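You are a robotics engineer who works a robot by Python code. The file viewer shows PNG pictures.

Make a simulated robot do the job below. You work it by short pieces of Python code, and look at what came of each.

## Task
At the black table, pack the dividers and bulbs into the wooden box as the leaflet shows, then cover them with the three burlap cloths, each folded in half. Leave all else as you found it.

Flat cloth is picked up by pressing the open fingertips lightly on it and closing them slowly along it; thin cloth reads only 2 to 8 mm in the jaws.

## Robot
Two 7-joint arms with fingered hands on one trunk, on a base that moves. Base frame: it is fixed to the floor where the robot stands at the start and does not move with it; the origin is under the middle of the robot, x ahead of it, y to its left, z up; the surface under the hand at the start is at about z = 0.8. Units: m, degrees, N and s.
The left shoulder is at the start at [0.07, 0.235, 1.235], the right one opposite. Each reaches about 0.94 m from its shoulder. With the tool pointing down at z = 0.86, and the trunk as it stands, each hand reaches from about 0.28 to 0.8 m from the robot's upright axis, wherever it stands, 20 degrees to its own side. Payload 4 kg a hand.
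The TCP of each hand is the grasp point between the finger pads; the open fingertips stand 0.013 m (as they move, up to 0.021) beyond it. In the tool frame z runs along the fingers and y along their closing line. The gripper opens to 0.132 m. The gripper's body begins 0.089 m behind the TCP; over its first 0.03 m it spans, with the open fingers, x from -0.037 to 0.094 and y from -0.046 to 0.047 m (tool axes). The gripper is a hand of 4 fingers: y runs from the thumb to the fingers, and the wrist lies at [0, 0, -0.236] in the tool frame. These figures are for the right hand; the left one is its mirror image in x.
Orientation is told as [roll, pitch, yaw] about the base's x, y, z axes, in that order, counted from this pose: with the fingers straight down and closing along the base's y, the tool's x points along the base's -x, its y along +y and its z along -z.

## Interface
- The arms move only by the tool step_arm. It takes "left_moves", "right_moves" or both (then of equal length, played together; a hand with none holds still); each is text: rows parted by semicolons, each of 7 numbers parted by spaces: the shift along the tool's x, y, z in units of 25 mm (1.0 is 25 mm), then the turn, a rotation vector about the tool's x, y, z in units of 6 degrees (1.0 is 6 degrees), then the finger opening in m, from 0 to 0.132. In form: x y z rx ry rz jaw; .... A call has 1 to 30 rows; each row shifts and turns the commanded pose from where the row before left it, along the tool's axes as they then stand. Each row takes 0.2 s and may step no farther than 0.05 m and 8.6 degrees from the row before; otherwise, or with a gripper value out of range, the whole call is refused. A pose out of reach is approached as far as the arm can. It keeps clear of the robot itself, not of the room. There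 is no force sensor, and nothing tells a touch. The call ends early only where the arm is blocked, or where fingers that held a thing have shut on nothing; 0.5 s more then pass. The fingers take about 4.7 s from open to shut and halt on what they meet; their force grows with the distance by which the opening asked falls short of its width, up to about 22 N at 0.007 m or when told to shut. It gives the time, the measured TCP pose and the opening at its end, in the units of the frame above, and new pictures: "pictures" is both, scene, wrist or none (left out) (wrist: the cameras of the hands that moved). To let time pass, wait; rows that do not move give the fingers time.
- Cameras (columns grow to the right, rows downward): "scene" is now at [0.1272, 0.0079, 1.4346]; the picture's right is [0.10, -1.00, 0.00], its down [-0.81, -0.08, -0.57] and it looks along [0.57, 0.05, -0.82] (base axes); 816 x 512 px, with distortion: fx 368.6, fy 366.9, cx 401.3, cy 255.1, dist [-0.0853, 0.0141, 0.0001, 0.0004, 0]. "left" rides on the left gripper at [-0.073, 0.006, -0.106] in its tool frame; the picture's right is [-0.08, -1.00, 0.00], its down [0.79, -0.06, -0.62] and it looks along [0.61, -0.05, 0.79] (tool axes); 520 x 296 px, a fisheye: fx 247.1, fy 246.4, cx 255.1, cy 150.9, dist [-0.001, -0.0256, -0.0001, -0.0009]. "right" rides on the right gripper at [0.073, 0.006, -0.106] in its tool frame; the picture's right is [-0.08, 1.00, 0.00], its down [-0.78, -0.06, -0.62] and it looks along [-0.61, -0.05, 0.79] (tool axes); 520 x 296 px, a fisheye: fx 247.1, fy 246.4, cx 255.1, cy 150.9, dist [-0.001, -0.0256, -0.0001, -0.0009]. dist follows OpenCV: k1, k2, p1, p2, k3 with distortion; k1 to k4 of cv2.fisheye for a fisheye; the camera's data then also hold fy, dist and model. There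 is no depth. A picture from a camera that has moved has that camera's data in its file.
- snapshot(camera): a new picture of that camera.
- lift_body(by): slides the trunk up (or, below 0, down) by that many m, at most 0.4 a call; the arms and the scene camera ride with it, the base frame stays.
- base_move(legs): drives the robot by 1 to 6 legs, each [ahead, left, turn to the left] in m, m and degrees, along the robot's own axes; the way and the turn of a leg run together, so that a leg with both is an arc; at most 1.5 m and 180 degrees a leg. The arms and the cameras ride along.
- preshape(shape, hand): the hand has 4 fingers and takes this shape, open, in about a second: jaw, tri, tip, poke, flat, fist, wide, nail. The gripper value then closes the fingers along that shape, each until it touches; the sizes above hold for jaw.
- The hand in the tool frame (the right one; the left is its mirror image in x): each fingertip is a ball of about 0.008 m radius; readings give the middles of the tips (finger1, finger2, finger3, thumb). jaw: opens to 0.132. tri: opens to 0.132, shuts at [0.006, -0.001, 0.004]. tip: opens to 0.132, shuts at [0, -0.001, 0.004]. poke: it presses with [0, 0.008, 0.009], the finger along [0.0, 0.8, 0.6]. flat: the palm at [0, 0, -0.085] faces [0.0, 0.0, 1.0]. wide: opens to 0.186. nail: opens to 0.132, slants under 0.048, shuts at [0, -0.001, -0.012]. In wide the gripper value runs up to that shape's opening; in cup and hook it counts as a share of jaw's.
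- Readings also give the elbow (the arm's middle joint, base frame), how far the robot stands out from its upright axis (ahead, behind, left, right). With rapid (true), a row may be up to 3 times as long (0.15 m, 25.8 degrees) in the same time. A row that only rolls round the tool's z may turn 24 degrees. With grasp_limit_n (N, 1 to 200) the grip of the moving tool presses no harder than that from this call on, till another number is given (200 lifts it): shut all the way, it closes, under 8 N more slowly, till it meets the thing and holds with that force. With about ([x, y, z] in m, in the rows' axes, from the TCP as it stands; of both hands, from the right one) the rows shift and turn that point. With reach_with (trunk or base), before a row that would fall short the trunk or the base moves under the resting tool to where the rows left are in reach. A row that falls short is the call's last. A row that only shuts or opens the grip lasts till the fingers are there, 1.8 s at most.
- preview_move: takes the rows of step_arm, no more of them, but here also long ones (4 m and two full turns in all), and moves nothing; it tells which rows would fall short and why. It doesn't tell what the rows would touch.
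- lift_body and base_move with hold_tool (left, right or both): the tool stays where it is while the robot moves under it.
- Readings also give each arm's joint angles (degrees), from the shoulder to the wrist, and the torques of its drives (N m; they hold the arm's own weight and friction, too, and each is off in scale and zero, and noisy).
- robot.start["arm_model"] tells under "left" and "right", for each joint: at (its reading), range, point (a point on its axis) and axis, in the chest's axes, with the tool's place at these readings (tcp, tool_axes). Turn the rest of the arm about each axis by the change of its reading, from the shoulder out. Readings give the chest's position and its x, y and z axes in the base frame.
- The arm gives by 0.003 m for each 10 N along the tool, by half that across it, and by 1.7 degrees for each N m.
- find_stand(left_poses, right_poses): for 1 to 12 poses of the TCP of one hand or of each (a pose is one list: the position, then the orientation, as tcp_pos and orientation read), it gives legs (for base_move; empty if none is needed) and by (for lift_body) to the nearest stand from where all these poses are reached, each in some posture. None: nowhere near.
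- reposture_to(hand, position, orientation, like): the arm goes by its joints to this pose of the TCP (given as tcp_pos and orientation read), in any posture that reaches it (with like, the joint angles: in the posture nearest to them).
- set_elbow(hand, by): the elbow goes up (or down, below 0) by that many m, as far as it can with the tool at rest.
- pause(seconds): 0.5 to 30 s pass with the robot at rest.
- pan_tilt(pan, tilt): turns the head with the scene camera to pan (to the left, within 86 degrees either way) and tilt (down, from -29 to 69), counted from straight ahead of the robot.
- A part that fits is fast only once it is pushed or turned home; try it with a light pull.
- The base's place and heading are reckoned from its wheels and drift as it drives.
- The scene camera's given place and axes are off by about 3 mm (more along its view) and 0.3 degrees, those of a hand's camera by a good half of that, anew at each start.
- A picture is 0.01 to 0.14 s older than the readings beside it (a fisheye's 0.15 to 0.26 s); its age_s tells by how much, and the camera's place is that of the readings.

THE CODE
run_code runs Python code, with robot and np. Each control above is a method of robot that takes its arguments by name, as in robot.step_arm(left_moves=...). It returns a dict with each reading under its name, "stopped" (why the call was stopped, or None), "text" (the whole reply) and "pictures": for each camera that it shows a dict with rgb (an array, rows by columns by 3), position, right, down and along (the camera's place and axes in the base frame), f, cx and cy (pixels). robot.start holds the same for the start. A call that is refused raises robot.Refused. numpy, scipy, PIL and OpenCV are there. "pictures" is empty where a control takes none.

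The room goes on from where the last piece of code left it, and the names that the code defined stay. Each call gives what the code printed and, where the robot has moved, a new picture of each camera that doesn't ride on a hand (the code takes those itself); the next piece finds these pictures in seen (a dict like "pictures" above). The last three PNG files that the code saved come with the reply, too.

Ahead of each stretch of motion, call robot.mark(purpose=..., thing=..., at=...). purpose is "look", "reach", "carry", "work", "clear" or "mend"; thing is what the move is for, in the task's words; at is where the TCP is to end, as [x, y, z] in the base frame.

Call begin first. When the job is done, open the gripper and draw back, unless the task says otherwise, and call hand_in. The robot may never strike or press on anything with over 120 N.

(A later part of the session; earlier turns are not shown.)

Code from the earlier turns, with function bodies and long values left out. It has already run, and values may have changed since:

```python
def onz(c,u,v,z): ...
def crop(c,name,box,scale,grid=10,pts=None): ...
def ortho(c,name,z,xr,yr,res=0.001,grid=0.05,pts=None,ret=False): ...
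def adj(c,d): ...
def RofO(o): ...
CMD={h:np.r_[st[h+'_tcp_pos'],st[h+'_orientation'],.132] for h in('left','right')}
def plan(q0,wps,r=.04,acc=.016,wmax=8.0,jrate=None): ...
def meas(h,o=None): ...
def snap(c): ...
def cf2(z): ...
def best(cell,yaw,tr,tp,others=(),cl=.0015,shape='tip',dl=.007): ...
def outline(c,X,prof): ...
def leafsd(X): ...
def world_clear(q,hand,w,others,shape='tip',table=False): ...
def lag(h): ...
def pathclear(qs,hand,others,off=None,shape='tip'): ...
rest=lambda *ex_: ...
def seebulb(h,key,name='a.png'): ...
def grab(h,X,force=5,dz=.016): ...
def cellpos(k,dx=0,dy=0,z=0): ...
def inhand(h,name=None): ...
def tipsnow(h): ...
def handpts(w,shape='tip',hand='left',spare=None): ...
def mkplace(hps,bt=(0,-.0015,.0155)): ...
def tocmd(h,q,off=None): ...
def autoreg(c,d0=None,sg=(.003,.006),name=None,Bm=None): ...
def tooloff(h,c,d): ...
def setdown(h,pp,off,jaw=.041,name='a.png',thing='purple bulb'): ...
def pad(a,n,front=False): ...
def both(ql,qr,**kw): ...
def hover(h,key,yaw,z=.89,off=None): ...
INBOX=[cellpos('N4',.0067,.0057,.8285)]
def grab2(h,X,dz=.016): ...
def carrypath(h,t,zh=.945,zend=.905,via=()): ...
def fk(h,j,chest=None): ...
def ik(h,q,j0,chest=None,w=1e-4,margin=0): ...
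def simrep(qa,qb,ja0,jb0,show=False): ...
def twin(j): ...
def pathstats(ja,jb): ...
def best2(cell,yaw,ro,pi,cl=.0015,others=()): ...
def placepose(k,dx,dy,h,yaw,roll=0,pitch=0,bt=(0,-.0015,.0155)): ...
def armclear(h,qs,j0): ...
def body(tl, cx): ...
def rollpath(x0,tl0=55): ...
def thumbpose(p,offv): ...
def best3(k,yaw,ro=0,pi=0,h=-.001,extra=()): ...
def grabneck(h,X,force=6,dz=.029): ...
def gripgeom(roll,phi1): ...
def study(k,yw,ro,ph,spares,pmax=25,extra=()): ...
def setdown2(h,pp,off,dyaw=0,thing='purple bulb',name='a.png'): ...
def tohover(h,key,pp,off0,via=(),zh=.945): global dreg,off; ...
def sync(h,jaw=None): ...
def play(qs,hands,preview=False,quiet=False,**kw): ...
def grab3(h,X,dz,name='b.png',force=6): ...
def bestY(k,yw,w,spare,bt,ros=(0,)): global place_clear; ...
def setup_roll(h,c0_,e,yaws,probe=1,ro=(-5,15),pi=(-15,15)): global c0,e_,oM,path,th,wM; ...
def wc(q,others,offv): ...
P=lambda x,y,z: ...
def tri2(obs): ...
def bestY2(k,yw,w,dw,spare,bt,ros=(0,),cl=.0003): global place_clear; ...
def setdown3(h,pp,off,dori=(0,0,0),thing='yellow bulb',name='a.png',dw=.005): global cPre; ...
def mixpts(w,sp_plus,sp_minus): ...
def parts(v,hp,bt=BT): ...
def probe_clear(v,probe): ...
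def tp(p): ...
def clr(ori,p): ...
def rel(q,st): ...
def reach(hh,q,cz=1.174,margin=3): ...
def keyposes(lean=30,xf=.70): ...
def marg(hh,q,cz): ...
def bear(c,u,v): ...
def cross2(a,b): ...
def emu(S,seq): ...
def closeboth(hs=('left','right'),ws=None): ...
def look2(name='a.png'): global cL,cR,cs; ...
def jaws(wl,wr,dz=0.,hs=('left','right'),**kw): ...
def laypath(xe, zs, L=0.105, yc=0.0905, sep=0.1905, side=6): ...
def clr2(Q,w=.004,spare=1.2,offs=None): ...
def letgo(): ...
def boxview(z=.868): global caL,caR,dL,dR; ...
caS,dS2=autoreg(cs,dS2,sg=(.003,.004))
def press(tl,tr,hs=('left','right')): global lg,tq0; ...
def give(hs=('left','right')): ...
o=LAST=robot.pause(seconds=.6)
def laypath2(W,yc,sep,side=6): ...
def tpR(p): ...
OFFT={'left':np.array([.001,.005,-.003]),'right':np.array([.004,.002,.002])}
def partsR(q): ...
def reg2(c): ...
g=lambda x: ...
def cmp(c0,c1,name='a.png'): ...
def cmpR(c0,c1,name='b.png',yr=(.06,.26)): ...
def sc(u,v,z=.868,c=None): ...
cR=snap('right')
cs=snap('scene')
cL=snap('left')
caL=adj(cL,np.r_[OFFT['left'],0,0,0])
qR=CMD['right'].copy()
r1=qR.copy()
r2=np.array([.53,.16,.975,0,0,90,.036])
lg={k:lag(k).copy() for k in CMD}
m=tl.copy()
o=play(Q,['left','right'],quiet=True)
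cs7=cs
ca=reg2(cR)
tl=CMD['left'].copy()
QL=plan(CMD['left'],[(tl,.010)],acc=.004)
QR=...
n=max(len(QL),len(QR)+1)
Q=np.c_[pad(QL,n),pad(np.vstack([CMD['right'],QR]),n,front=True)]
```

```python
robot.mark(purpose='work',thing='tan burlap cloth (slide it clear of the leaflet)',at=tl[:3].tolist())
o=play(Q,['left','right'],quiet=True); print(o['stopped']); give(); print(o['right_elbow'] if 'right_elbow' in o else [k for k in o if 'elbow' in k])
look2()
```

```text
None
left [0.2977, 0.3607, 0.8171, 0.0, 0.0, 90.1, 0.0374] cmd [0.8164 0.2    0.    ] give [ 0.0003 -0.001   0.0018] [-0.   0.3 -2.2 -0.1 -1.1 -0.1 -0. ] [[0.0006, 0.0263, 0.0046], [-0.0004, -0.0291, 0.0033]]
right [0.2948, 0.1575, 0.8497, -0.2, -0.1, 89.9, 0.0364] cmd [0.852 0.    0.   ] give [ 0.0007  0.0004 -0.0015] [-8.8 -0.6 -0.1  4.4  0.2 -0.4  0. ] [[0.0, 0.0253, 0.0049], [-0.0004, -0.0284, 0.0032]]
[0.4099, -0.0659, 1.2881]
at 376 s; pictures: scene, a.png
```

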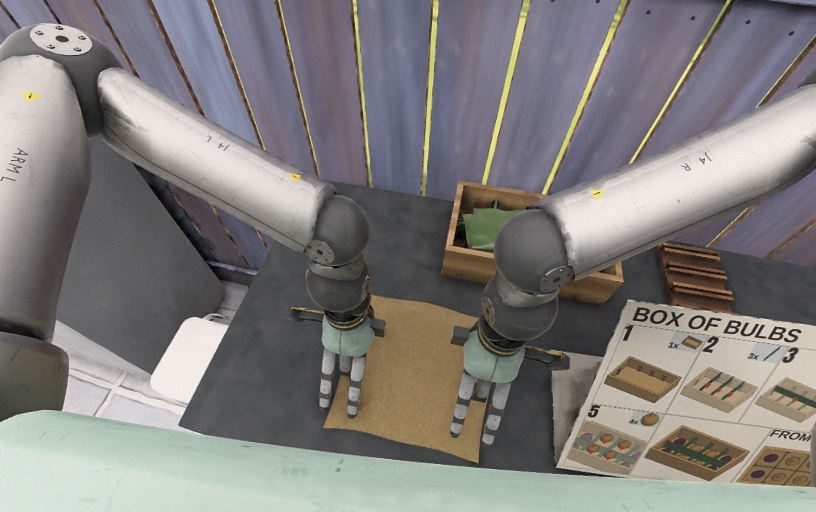

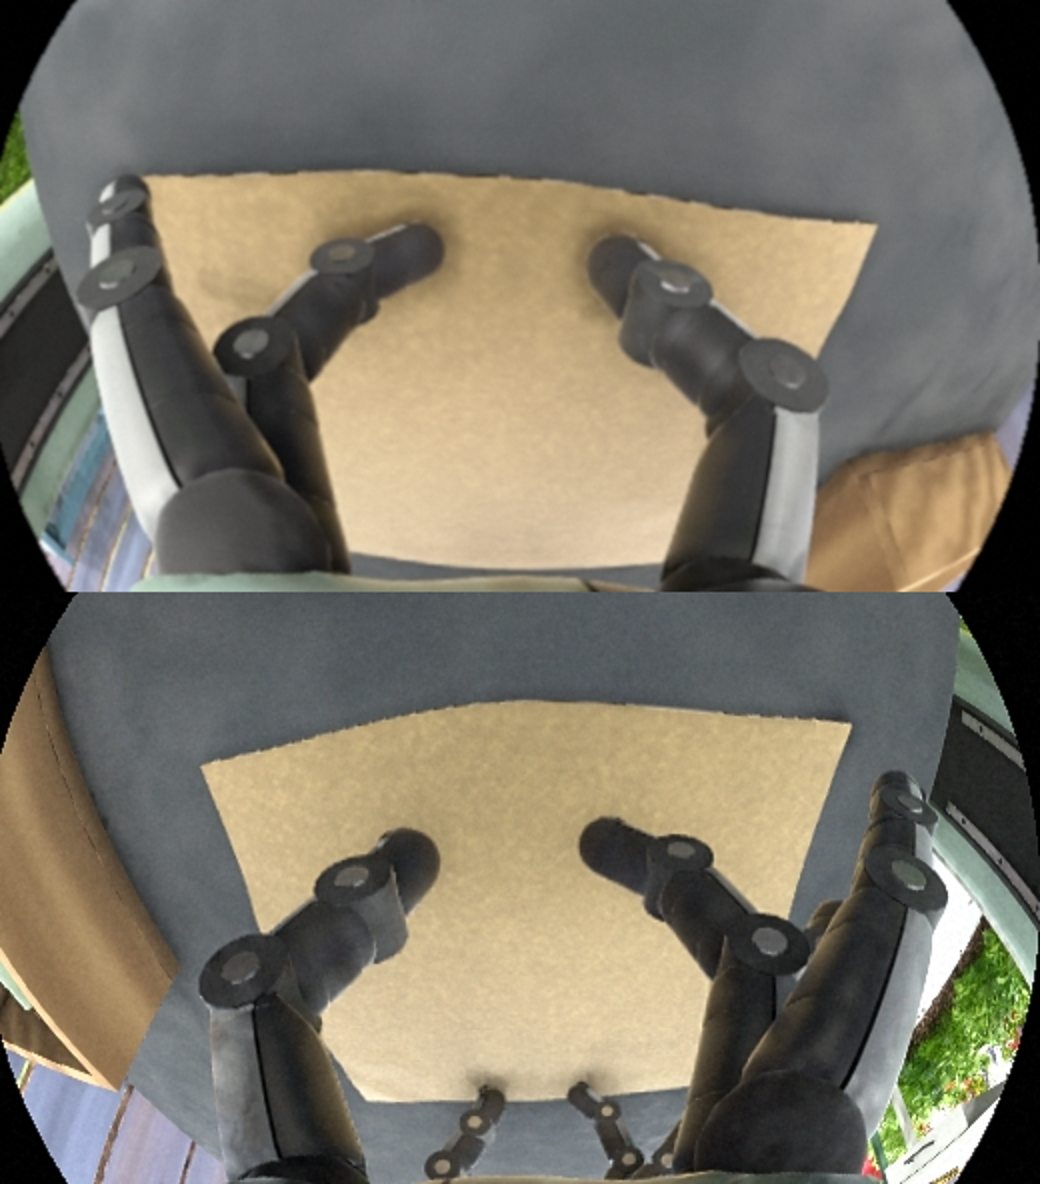

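```python
caL=adj(cL,np.r_[OFFT['left'],0,0,0]); caR=adj(cR,np.r_[OFFT['right'],0,0,0])
Rf,Rn=onz(caR,100.3,86.8,.803),onz(caR,425.3,65.5,.803); Lf=onz(caL,438.7,112,.803)
print('right far,near',Rf.round(4),Rn.round(4),'mid',((Rf+Rn)/2).round(4),'edge mid',onz(caR,262,53.7,.803).round(4))
print('left far',Lf.round(4),'edge mid',onz(caL,257,88.5,.803).round(4))
S=adj(cs,dS2); print('scene',[onz(S,*p,.803).round(4) for p in[(324,427),(478,462)]])
for k in CMD:
    t=np.array(LAST[k+'_fingertips'])[1::2]; print(k,(meas(k)[:3]+OFFT[k]+t@RofO(meas(k)[3:6]).T).round(4).tolist())
ortho(S,'a.png',.803,(.12,.48),(.08,.44),res=.0005)
ortho(caR,'b.png',.803,(.12,.48),(.08,.44),res=.0005)
print(lag('right'))
```

```text
right far,near [0.4162 0.1361 0.803 ] [0.1675 0.1358 0.803 ] mid [0.2918 0.1359 0.803 ] edge mid [0.2918 0.1298 0.803 ]
left far [0.4187 0.3885 0.803 ] edge mid [0.2971 0.3867 0.803 ]
scene [array([0.1689, 0.3838, 0.803 ]), array([0.1732, 0.1387, 0.803 ])]
left [[0.2724, 0.3651, 0.8095], [0.3278, 0.3662, 0.8108]]
right [[0.2735, 0.1596, 0.8467], [0.3272, 0.1599, 0.8486]]
[ 0.0018 -0.0005 -0.0023]
at 376 s; pictures: a.png, b.png
```

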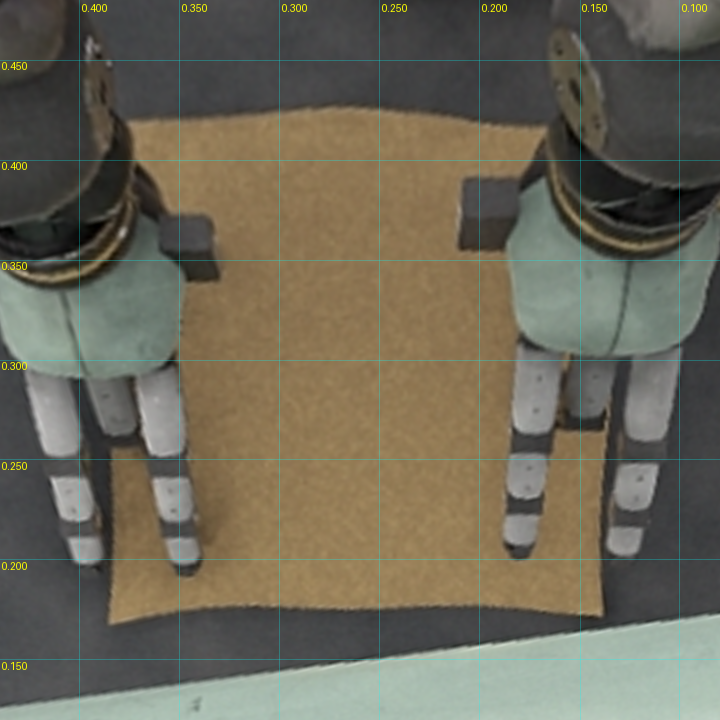

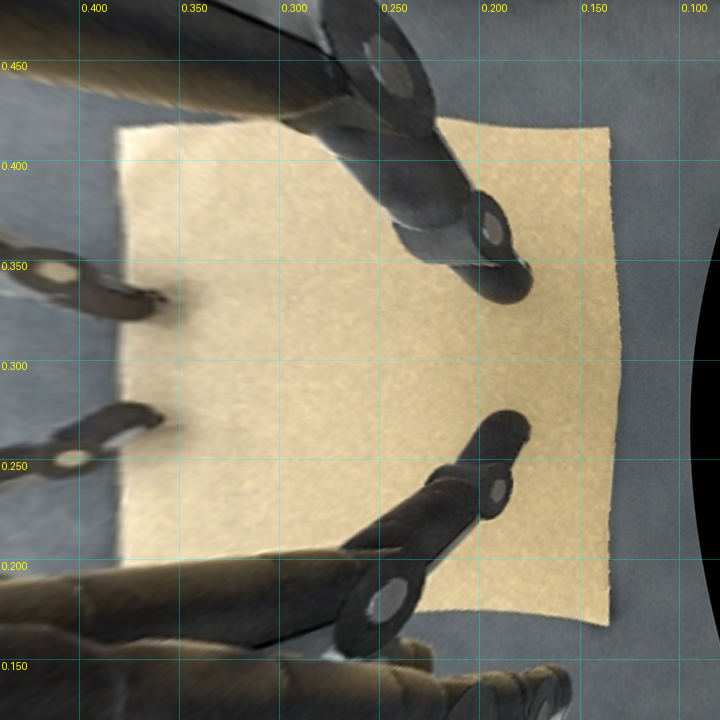

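```python
tr=np.array([.2900,.1570,.8130,.1,0,90,.036])
robot.mark(purpose='reach',thing='tan burlap cloth',at=tr[:3].tolist())
lgL=lg['left'].copy()
press(CMD['left'],tr,hs=('right',)); lg['left']=lgL; give(('left',))
look2()
```

```text
right [0.2907, 0.1569, 0.8136, 0.1, -0.2, 89.9, 0.0376] cmd [0.813 0.1   0.   ] give [-0.0011  0.0004  0.0029] [-0.4  0.2 -1.  -1.2  0.1 -0.3 -0.2] [[0.0, 0.0253, 0.0049], [-0.0004, -0.0284, 0.0032]]
left [0.298, 0.3607, 0.8173, -0.1, 0.0, 90.1, 0.0358] cmd [0.8164 0.2    0.    ] give [ 0.0006 -0.001   0.002 ] [-0.2  0.  -0.3  0.3 -0.   0.2 -0.1] [[0.0006, 0.0263, 0.0046], [0.0001, -0.0277, 0.0041]]
at 378 s; pictures: scene, a.png
```

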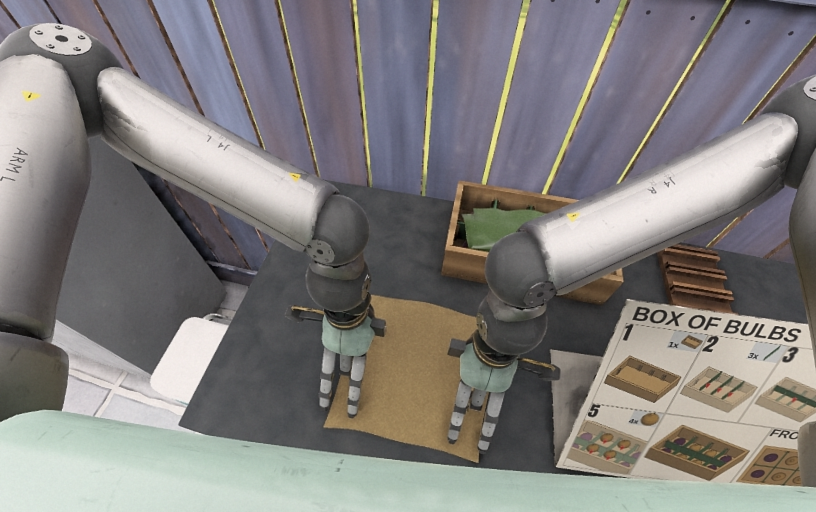

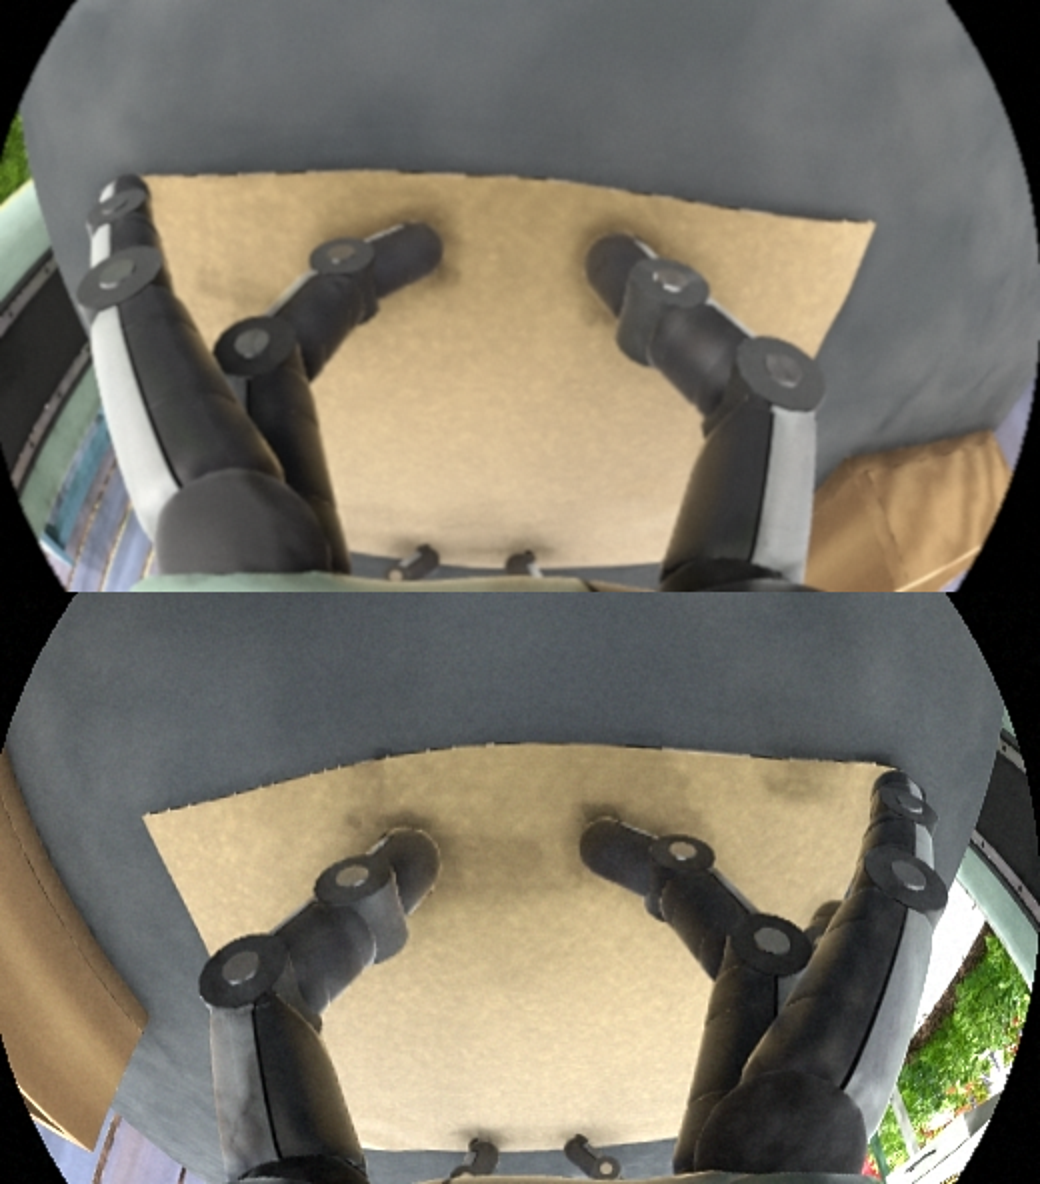

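```python
robot.mark(purpose='work',thing='tan burlap cloth (pinch its midline)',at=CMD['right'][:3].tolist())
o=jaws(0,0,grasp_limit_n=10)
look2()
```

```text
t 380.1 stopped stopped in row 1 (right hand): the held thing left the tool; the commanded pose is now the measured one
left [0.2979, 0.3621, 0.8153, 0.0, -0.2, 90.1, 0.0106] give 0.0 [[-0.0223, 0.0889, -0.0024], [0.0002, 0.0062, 0.0011], [0.0234, 0.0893, -0.0025], [0.0002, -0.0073, 0.0009]]
right [0.2926, 0.157, 0.8141, -0.5, -0.2, 89.9, 0.0053] give 0.0 [[0.0232, 0.102, -0.012], [0.0001, 0.0098, 0.0052], [-0.0233, 0.1009, -0.0102], [0.0, -0.0153, 0.0043]]
at 380 s; pictures: scene, a.png
```

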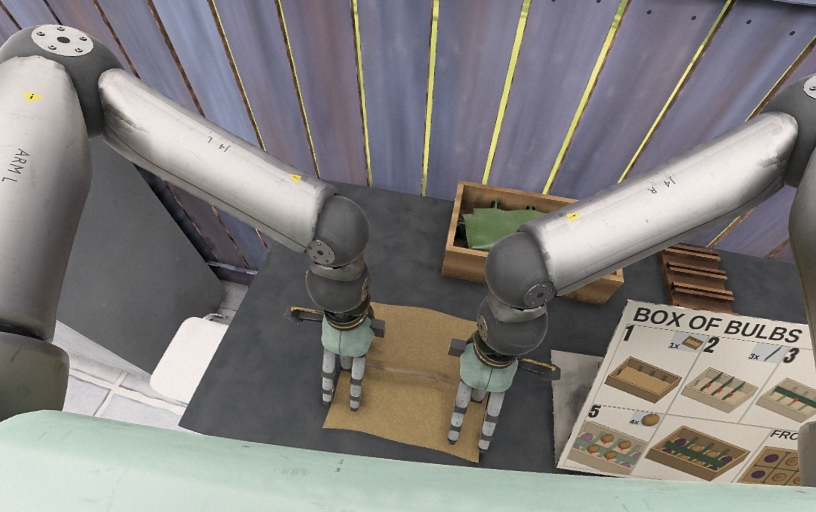

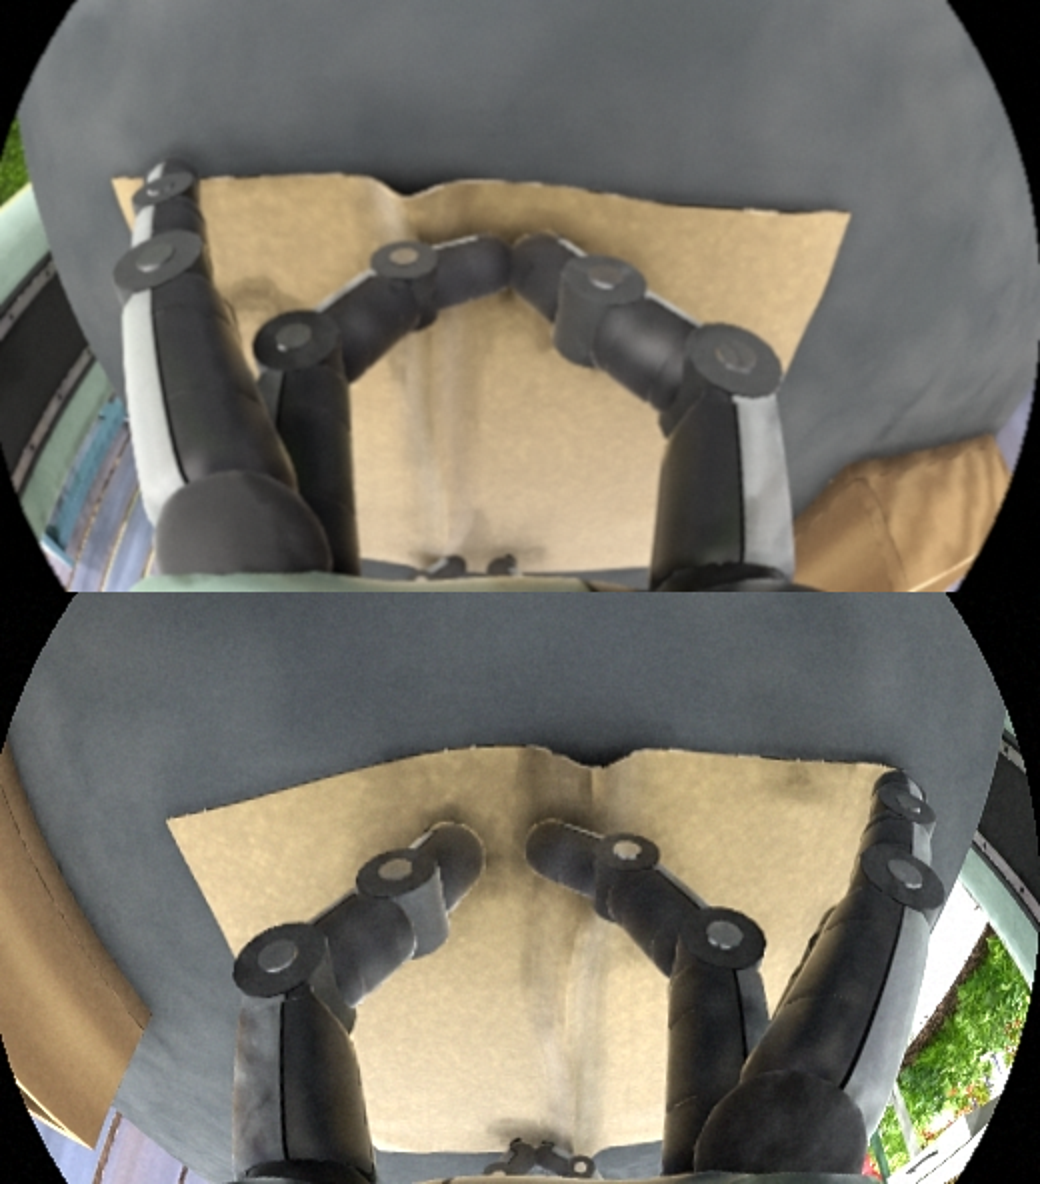

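```python
caL=adj(cL,np.r_[OFFT['left'],0,0,0]); caR=adj(cR,np.r_[OFFT['right'],0,0,0])
crop(cL,'a.png',(40,70,440,150),4); crop(cR,'b.png',(70,60,470,140),4)
print('L corners',onz(caL,56,88.5,.803).round(4),onz(caL,425.5,106.3,.803).round(4))
print('R corners',onz(caR,448,88,.803).round(4),onz(caR,83,113,.803).round(4))
for z in(.808,.812,.816): print(z,onz(caL,204,96,z).round(4),onz(caR,299,86.5,z).round(4))
print('feet L',onz(caL,178,87,.803).round(4),onz(caL,230,90,.803).round(4),'R',onz(caR,325,78,.803).round(4),onz(caR,266,76.5,.803).round(4))
ortho(adj(cs,dS2),'c.png',.803,(.12,.48),(.08,.44),res=.0005)
```

```text
L corners [0.1676 0.3894 0.803 ] [0.4028 0.3927 0.803 ]
R corners [0.1704 0.1375 0.803 ] [0.4089 0.1394 0.803 ]
0.808 [0.2711 0.3855 0.808 ] [0.2727 0.1363 0.808 ]
0.812 [0.2719 0.3874 0.812 ] [0.2733 0.1346 0.812 ]
0.816 [0.2726 0.3893 0.816 ] [0.2739 0.1328 0.816 ]
feet L [0.2562 0.3878 0.803 ] [0.2837 0.3873 0.803 ] R [0.2581 0.1341 0.803 ] [0.2889 0.1319 0.803 ]
at 380 s; pictures: a.png, b.png, c.png
```

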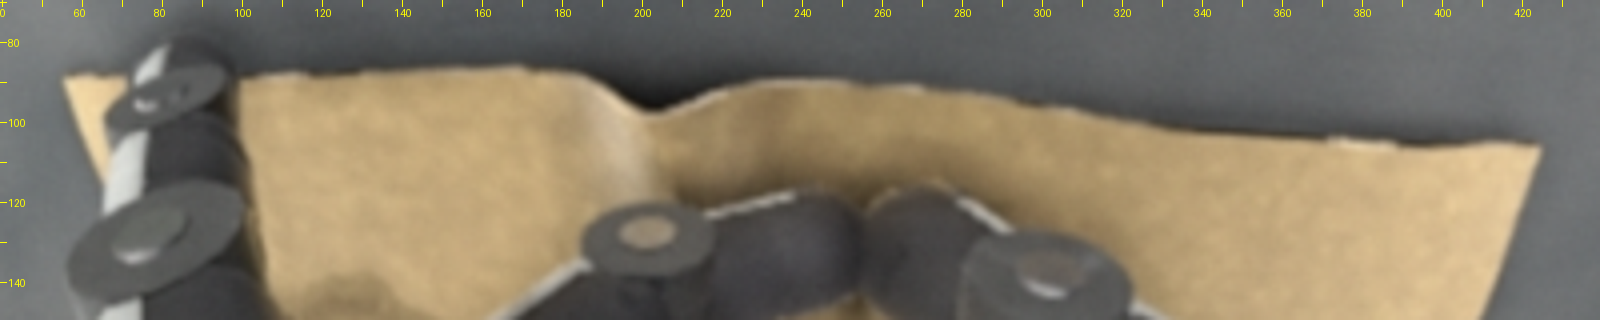

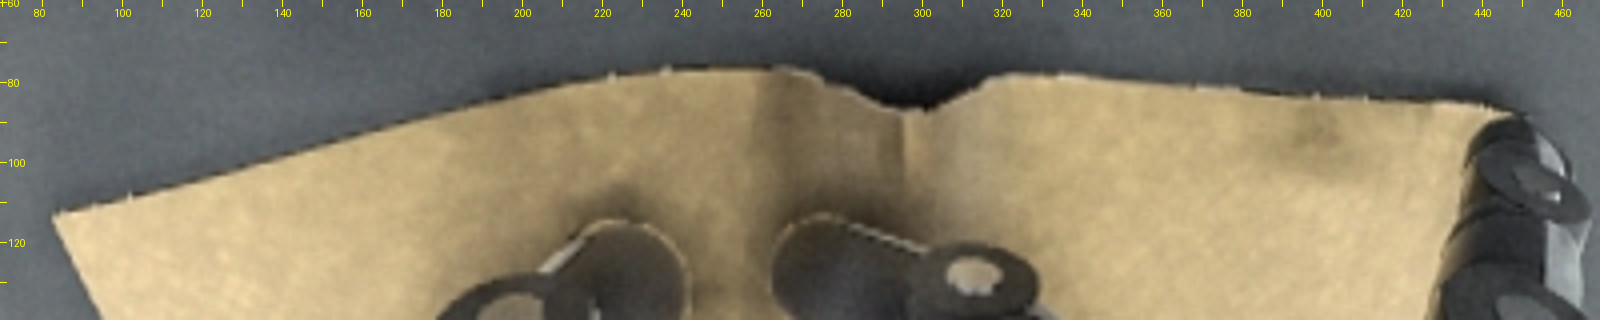

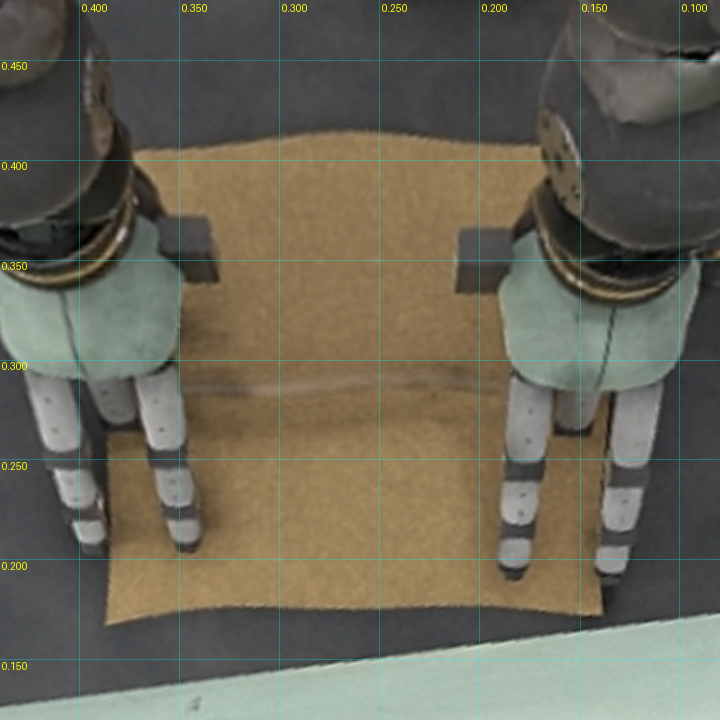

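```python
tl=np.array([.2840,.3620,.8162,-.6,0,90,.036]); tr=np.array([.2817,.1570,.8128,-.6,0,90,.040])
a=np.r_[CMD['left'],CMD['right']]; a[6]=.002; a[13]=.008
u1=a.copy(); u1[[2,9]]+=.018; u1[6]=.008; u1[13]=.014
u2=np.r_[tl,tr]; u2[[2,9]]+=.019
Q=plan(a,[(u1,.010,.004),(u2,.008,.002),(np.r_[tl,tr],.006)],acc=.005,jrate=.0055)
print(len(Q),clr2(Q))
robot.mark(purpose='mend',thing='tan burlap cloth (grip its ridge anew)',at=tr[:3].tolist())
o=play(Q,['left','right'],quiet=True); print(o['stopped']); give()
look2()
```

```text
12 [(177, 26), (176, 26), (176, 26), (177, 26), (178, 26), (178, 26), (179, 26), (180, 26), (181, 26), (181, 26), (181, 26), (181, 26)]
None
left [0.284, 0.3619, 0.8176, -0.5, 0.2, 90.1, 0.0349] cmd [ 0.8162 -0.6     0.    ] give [-0.0004  0.0002  0.0025] [-1.1 -1.9  0.6  0.8  1.4  0.  -0.1] [[0.0002, 0.025, 0.0041], [-0.0005, -0.0268, 0.004]]
right [0.28, 0.1574, 0.8137, -0.1, -0.1, 90.0, 0.0406] cmd [ 0.8128 -0.6     0.    ] give [-0.0035  0.0009  0.0032] [-1.4  0.2 -1.2  0.4  0.2 -0.  -0.2] [[0.0005, 0.0284, 0.0049], [-0.0007, -0.0298, 0.0044]]
at 383 s; pictures: scene, a.png
```

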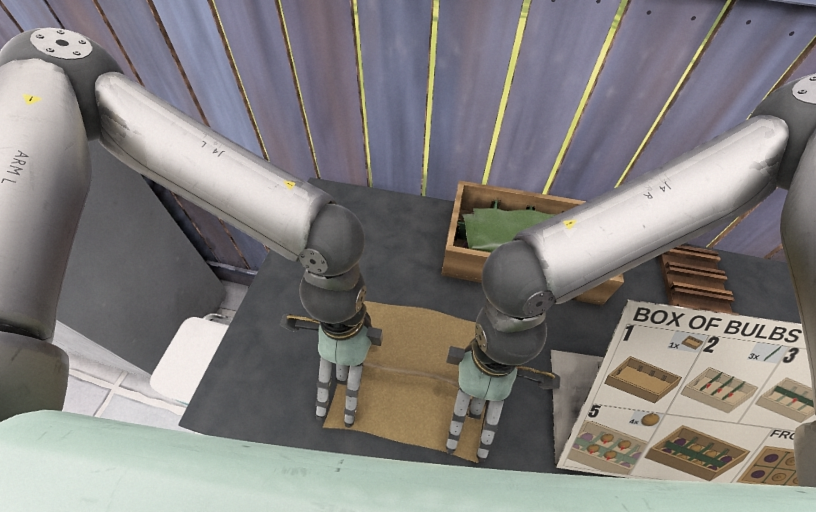

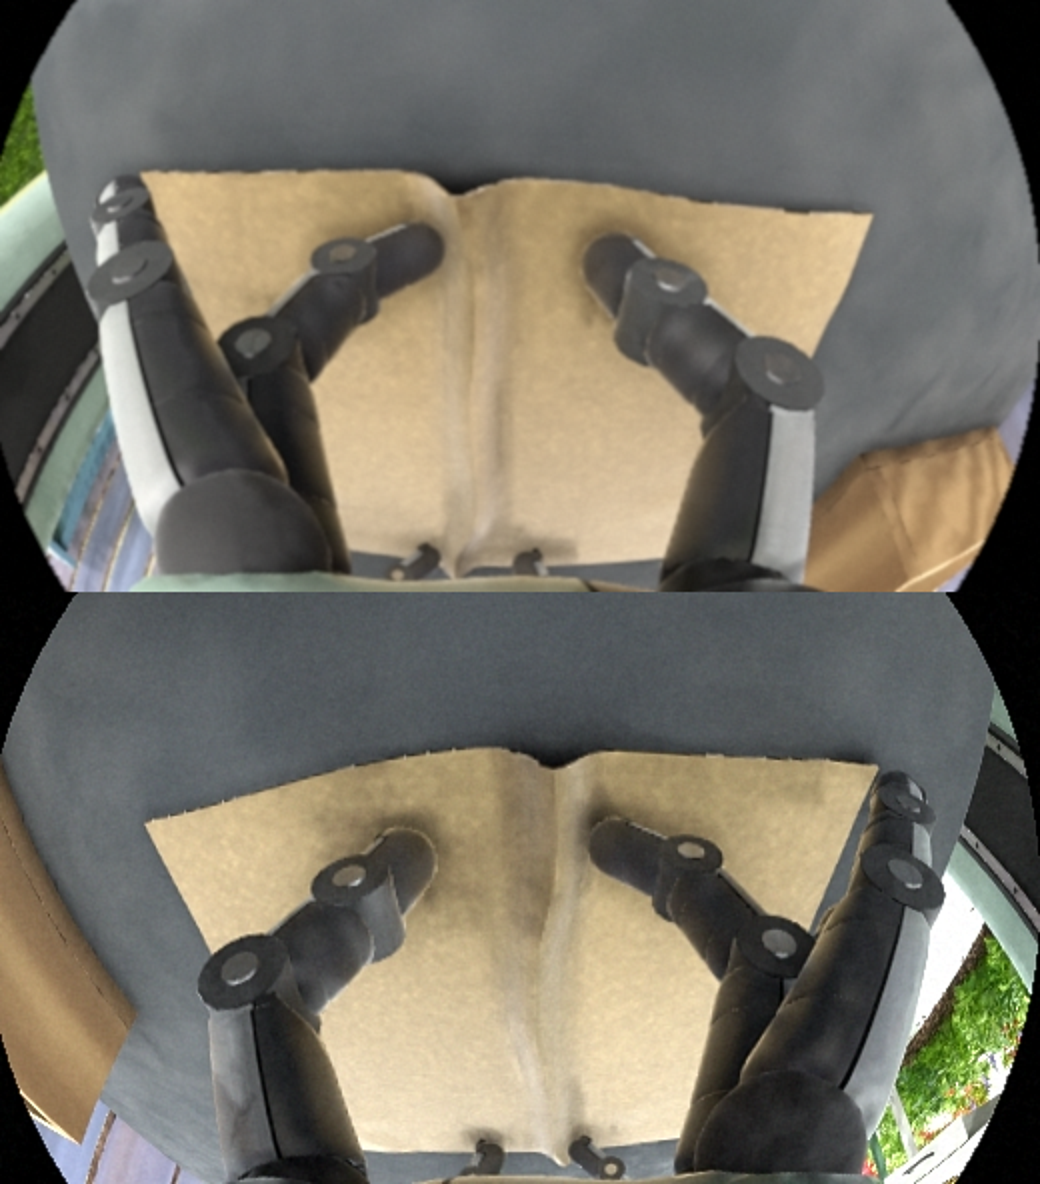

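```python
robot.mark(purpose='work',thing='tan burlap cloth (pinch its midline)',at=CMD['right'][:3].tolist())
o=jaws(0,0,grasp_limit_n=10)
look2()
```

```text
t 384.9 stopped None
left [0.2836, 0.3618, 0.8177, -0.5, 0.3, 90.1, 0.0106] give 0.0015 [[-0.0225, 0.088, -0.002], [-0.0005, 0.0085, 0.002], [0.0224, 0.0883, -0.0021], [0.0001, -0.0096, 0.0005]]
right [0.2803, 0.1576, 0.8126, -0.2, -0.1, 90.0, 0.0143] give -0.0002 [[0.0224, 0.0904, -0.0032], [-0.0003, 0.0139, 0.002], [-0.0233, 0.0875, 0.0004], [-0.0001, -0.0067, 0.0009]]
at 385 s; pictures: scene, a.png
```

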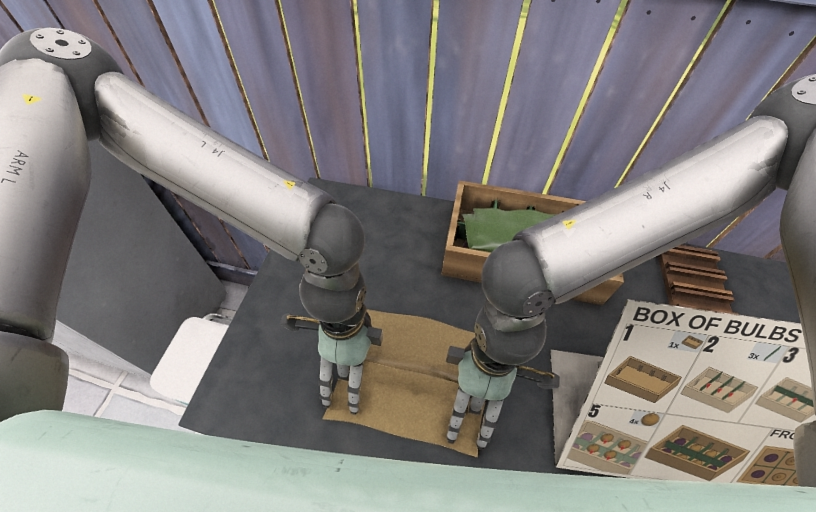

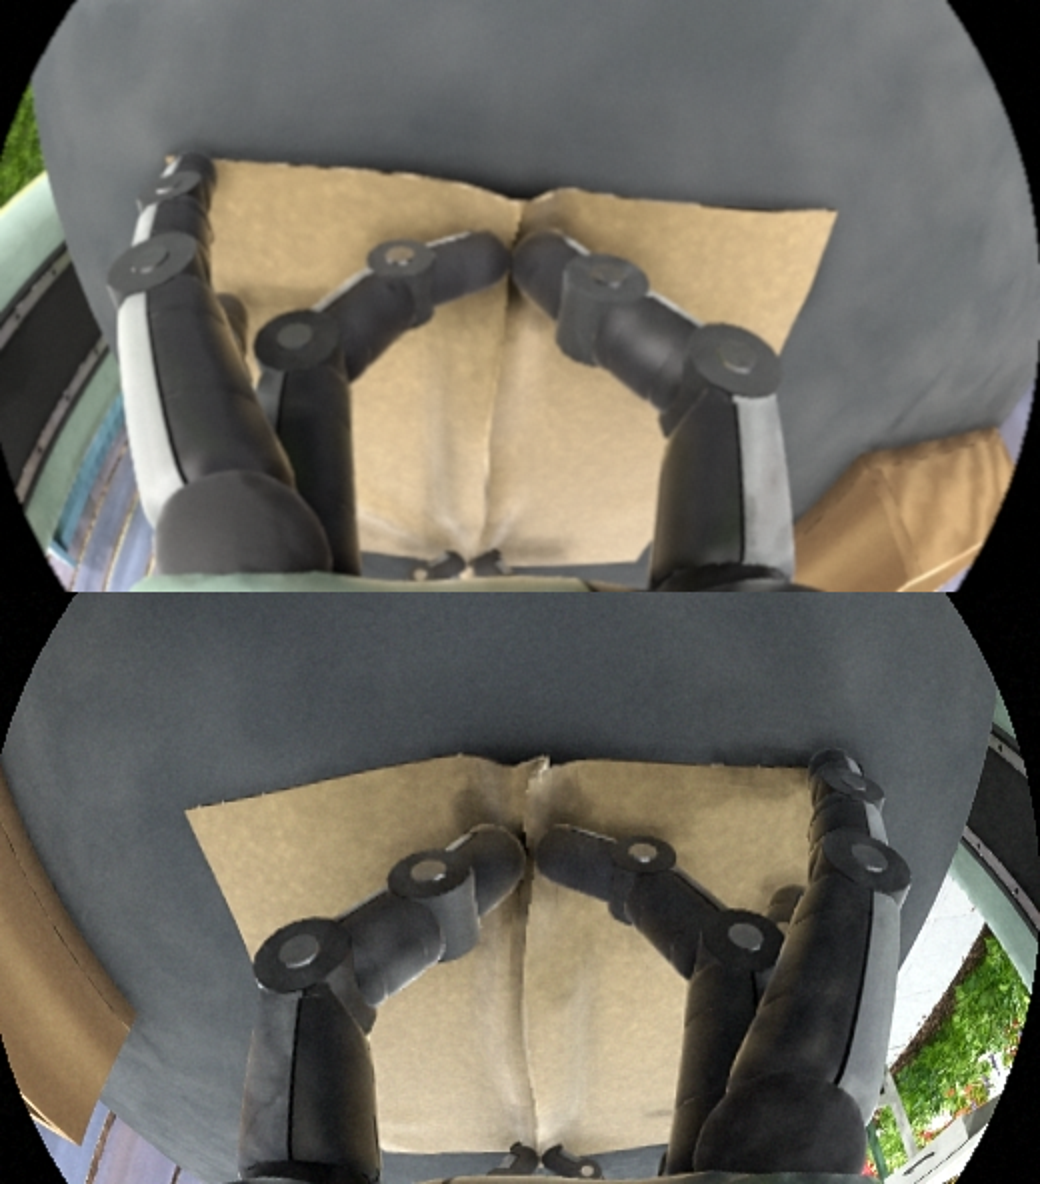

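```python
caL=adj(cL,np.r_[OFFT['left'],0,0,0]); caR=adj(cR,np.r_[OFFT['right'],0,0,0]); S=adj(cs,dS2)
print('L corners',onz(caL,82,78,.803).round(4),onz(caL,418.5,105.3,.803).round(4),'crest',onz(caL,260,100,.815).round(4),onz(caL,255,130,.813).round(4))
print('R far',onz(caR,92.5,109,.803).round(4),'crest',onz(caR,270,84,.812).round(4),onz(caR,264,130,.813).round(4))
print('scene near',onz(S,323.5,418,.803).round(4),onz(S,477.5,456,.803).round(4))
ortho(S,'c.png',.803,(.12,.48),(.08,.44),res=.0005)
crop(cL,'a.png',(170,80,350,296),5); crop(cR,'b.png',(170,65,350,296),5)
```

```text
L corners [0.1786 0.3937 0.803 ] [0.3853 0.3906 0.803 ] crest [0.2848 0.3869 0.815 ] [0.2839 0.3681 0.813 ]
R far [0.3853 0.1379 0.803 ] crest [0.2752 0.1325 0.812 ] [0.2795 0.1579 0.813 ]
scene near [0.1815 0.3894 0.803 ] [0.1811 0.1409 0.803 ]
at 385 s; pictures: c.png, a.png, b.png
```

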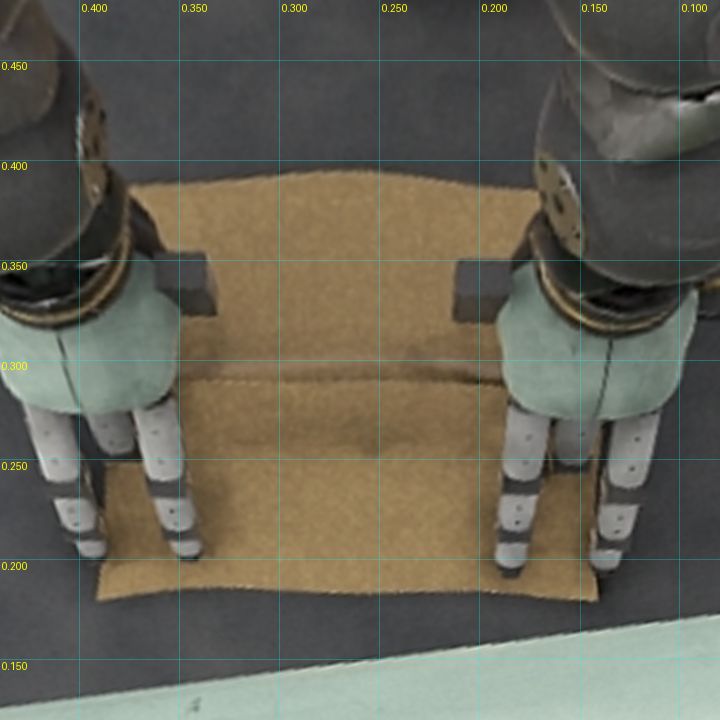

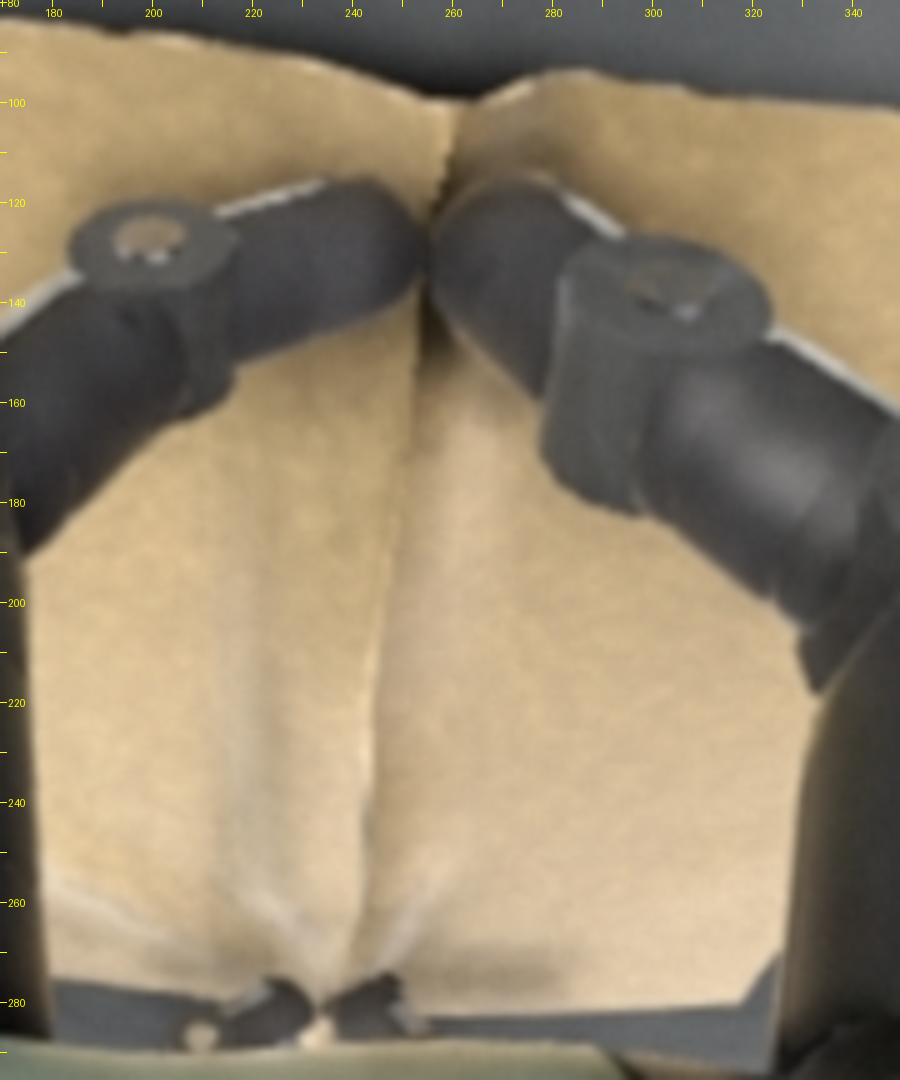

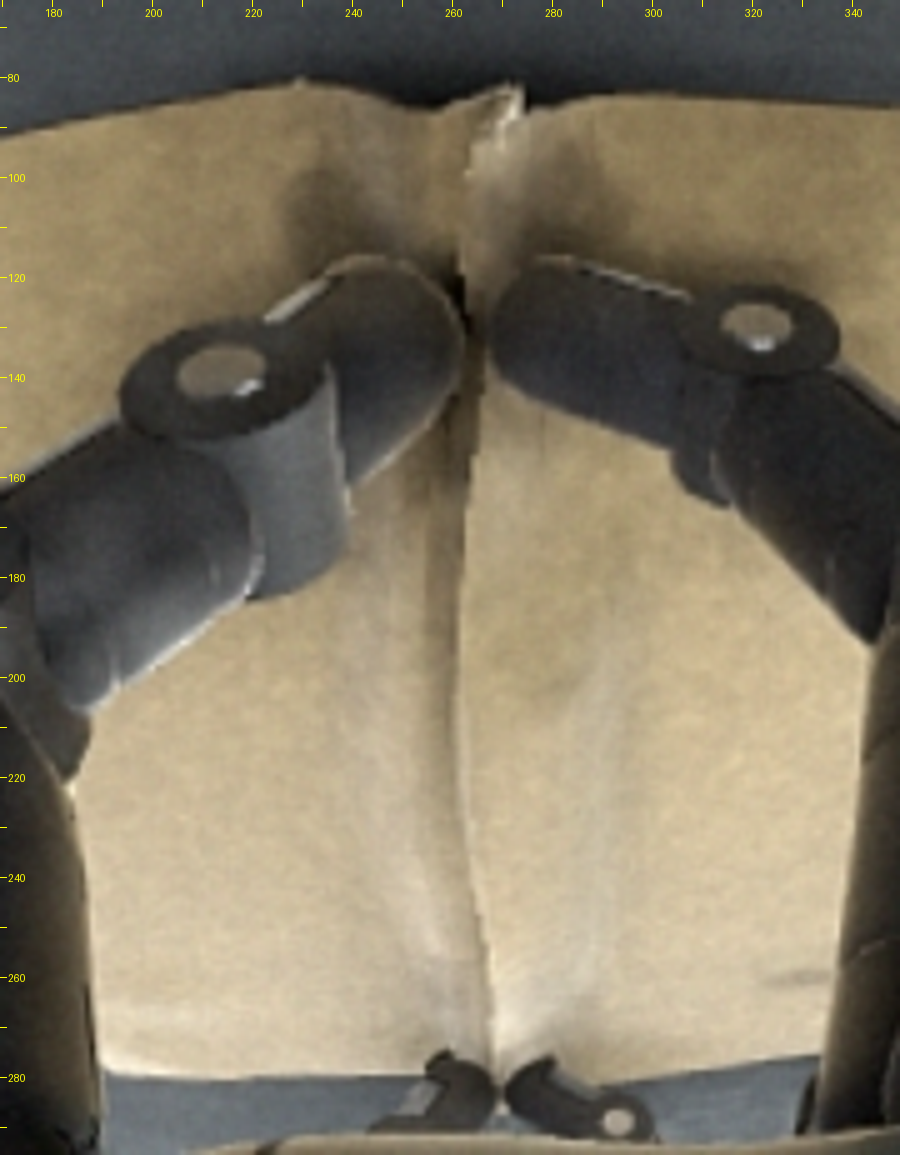

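```python
a=np.r_[CMD['left'],CMD['right']]; b=a.copy(); b[[2,9]]+=.04; b[[3,10]]=0; b[1]-=.001; b[8]+=.001
robot.mark(purpose='carry',thing='tan burlap cloth',at=b[7:10].tolist())
o=play(plan(a,[(b,.008)],acc=.004),['left','right'],quiet=True); print(o['stopped'],meas('left').round(4),meas('right').round(4),o['left_fingertips'],o['right_fingertips'])
look2()
```

```text
None [2.841e-01 3.612e-01 8.564e-01 0.000e+00 3.000e-01 9.010e+01 9.200e-03] [2.805e-01 1.577e-01 8.515e-01 3.000e-01 0.000e+00 8.990e+01 5.300e-03] [[-0.0237, 0.0771, 0.0041], [0.0, 0.0093, 0.0031], [0.0238, 0.0768, 0.0042], [0.0002, -0.0081, 0.0015]] [[0.0231, 0.0777, 0.0044], [0.0, 0.0135, 0.0039], [-0.0233, 0.0875, 0.0004], [0.0005, -0.0043, 0.0025]]
at 387 s; pictures: scene, a.png
```

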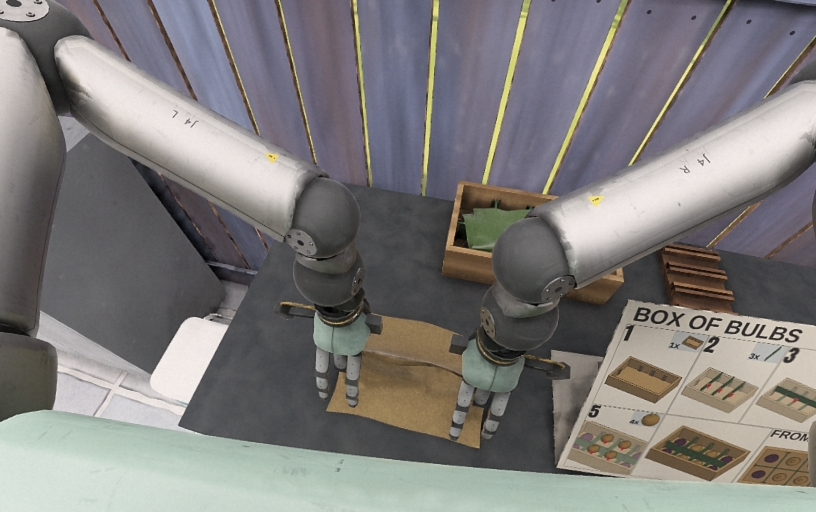

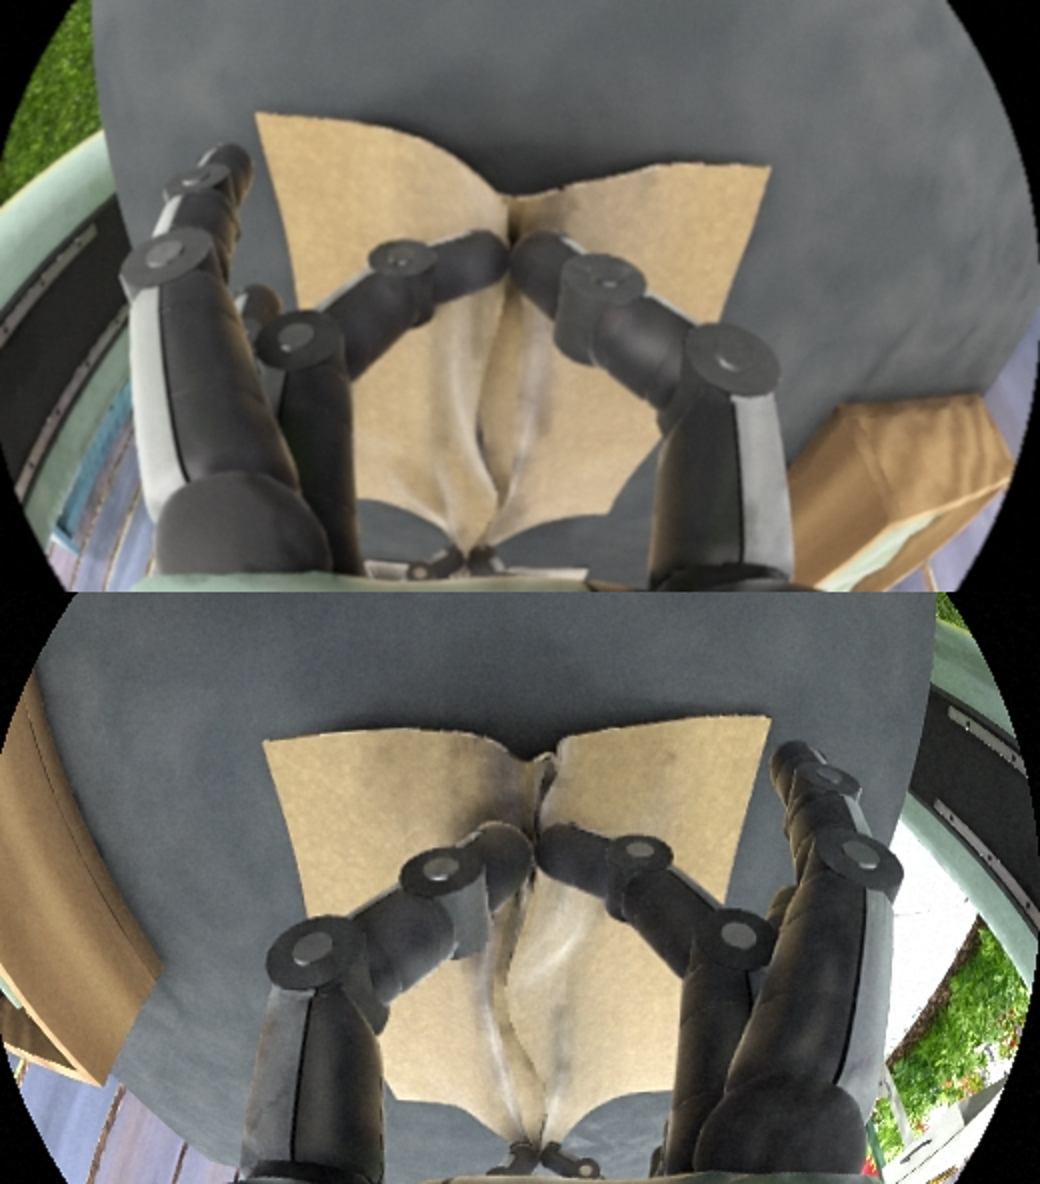

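```python
caL=adj(cL,np.r_[OFFT['left'],0,0,0]); caR=adj(cR,np.r_[OFFT['right'],0,0,0]); S=adj(cs,dS2)
def pinchpt(k,off=OFFT):
    t=np.array(LAST[k+'_fingertips'])[1::2].mean(0); return meas(k)[:3]+off[k]+RofO(meas(k)[3:6])@t
for k,c,ps in(('left',caL,[(127.7,56),(385.3,83.5)]),('right',caR,[(385.3,62),(131.3,75)])):
    p=pinchpt(k); C=[onz(c,*u,.803) for u in ps]; print(k,p.round(4),[x.round(4) for x in C],[round(float(np.linalg.norm(x-p)),4) for x in C])
crop(cL,'a.png',(170,70,350,296),5); crop(cR,'b.png',(170,65,350,296),5); crop(cs,'c.png',(320,300,500,460),6)
```

```text
left [0.2845 0.3661 0.8511] [array([0.1927, 0.3926, 0.803 ]), array([0.3798, 0.3865, 0.803 ])] [0.107, 0.1087]
right [0.2799 0.1595 0.8503] [array([0.1893, 0.1368, 0.803 ]), array([0.371 , 0.1326, 0.803 ])] [0.1047, 0.1061]
at 387 s; pictures: a.png, b.png, c.png
```

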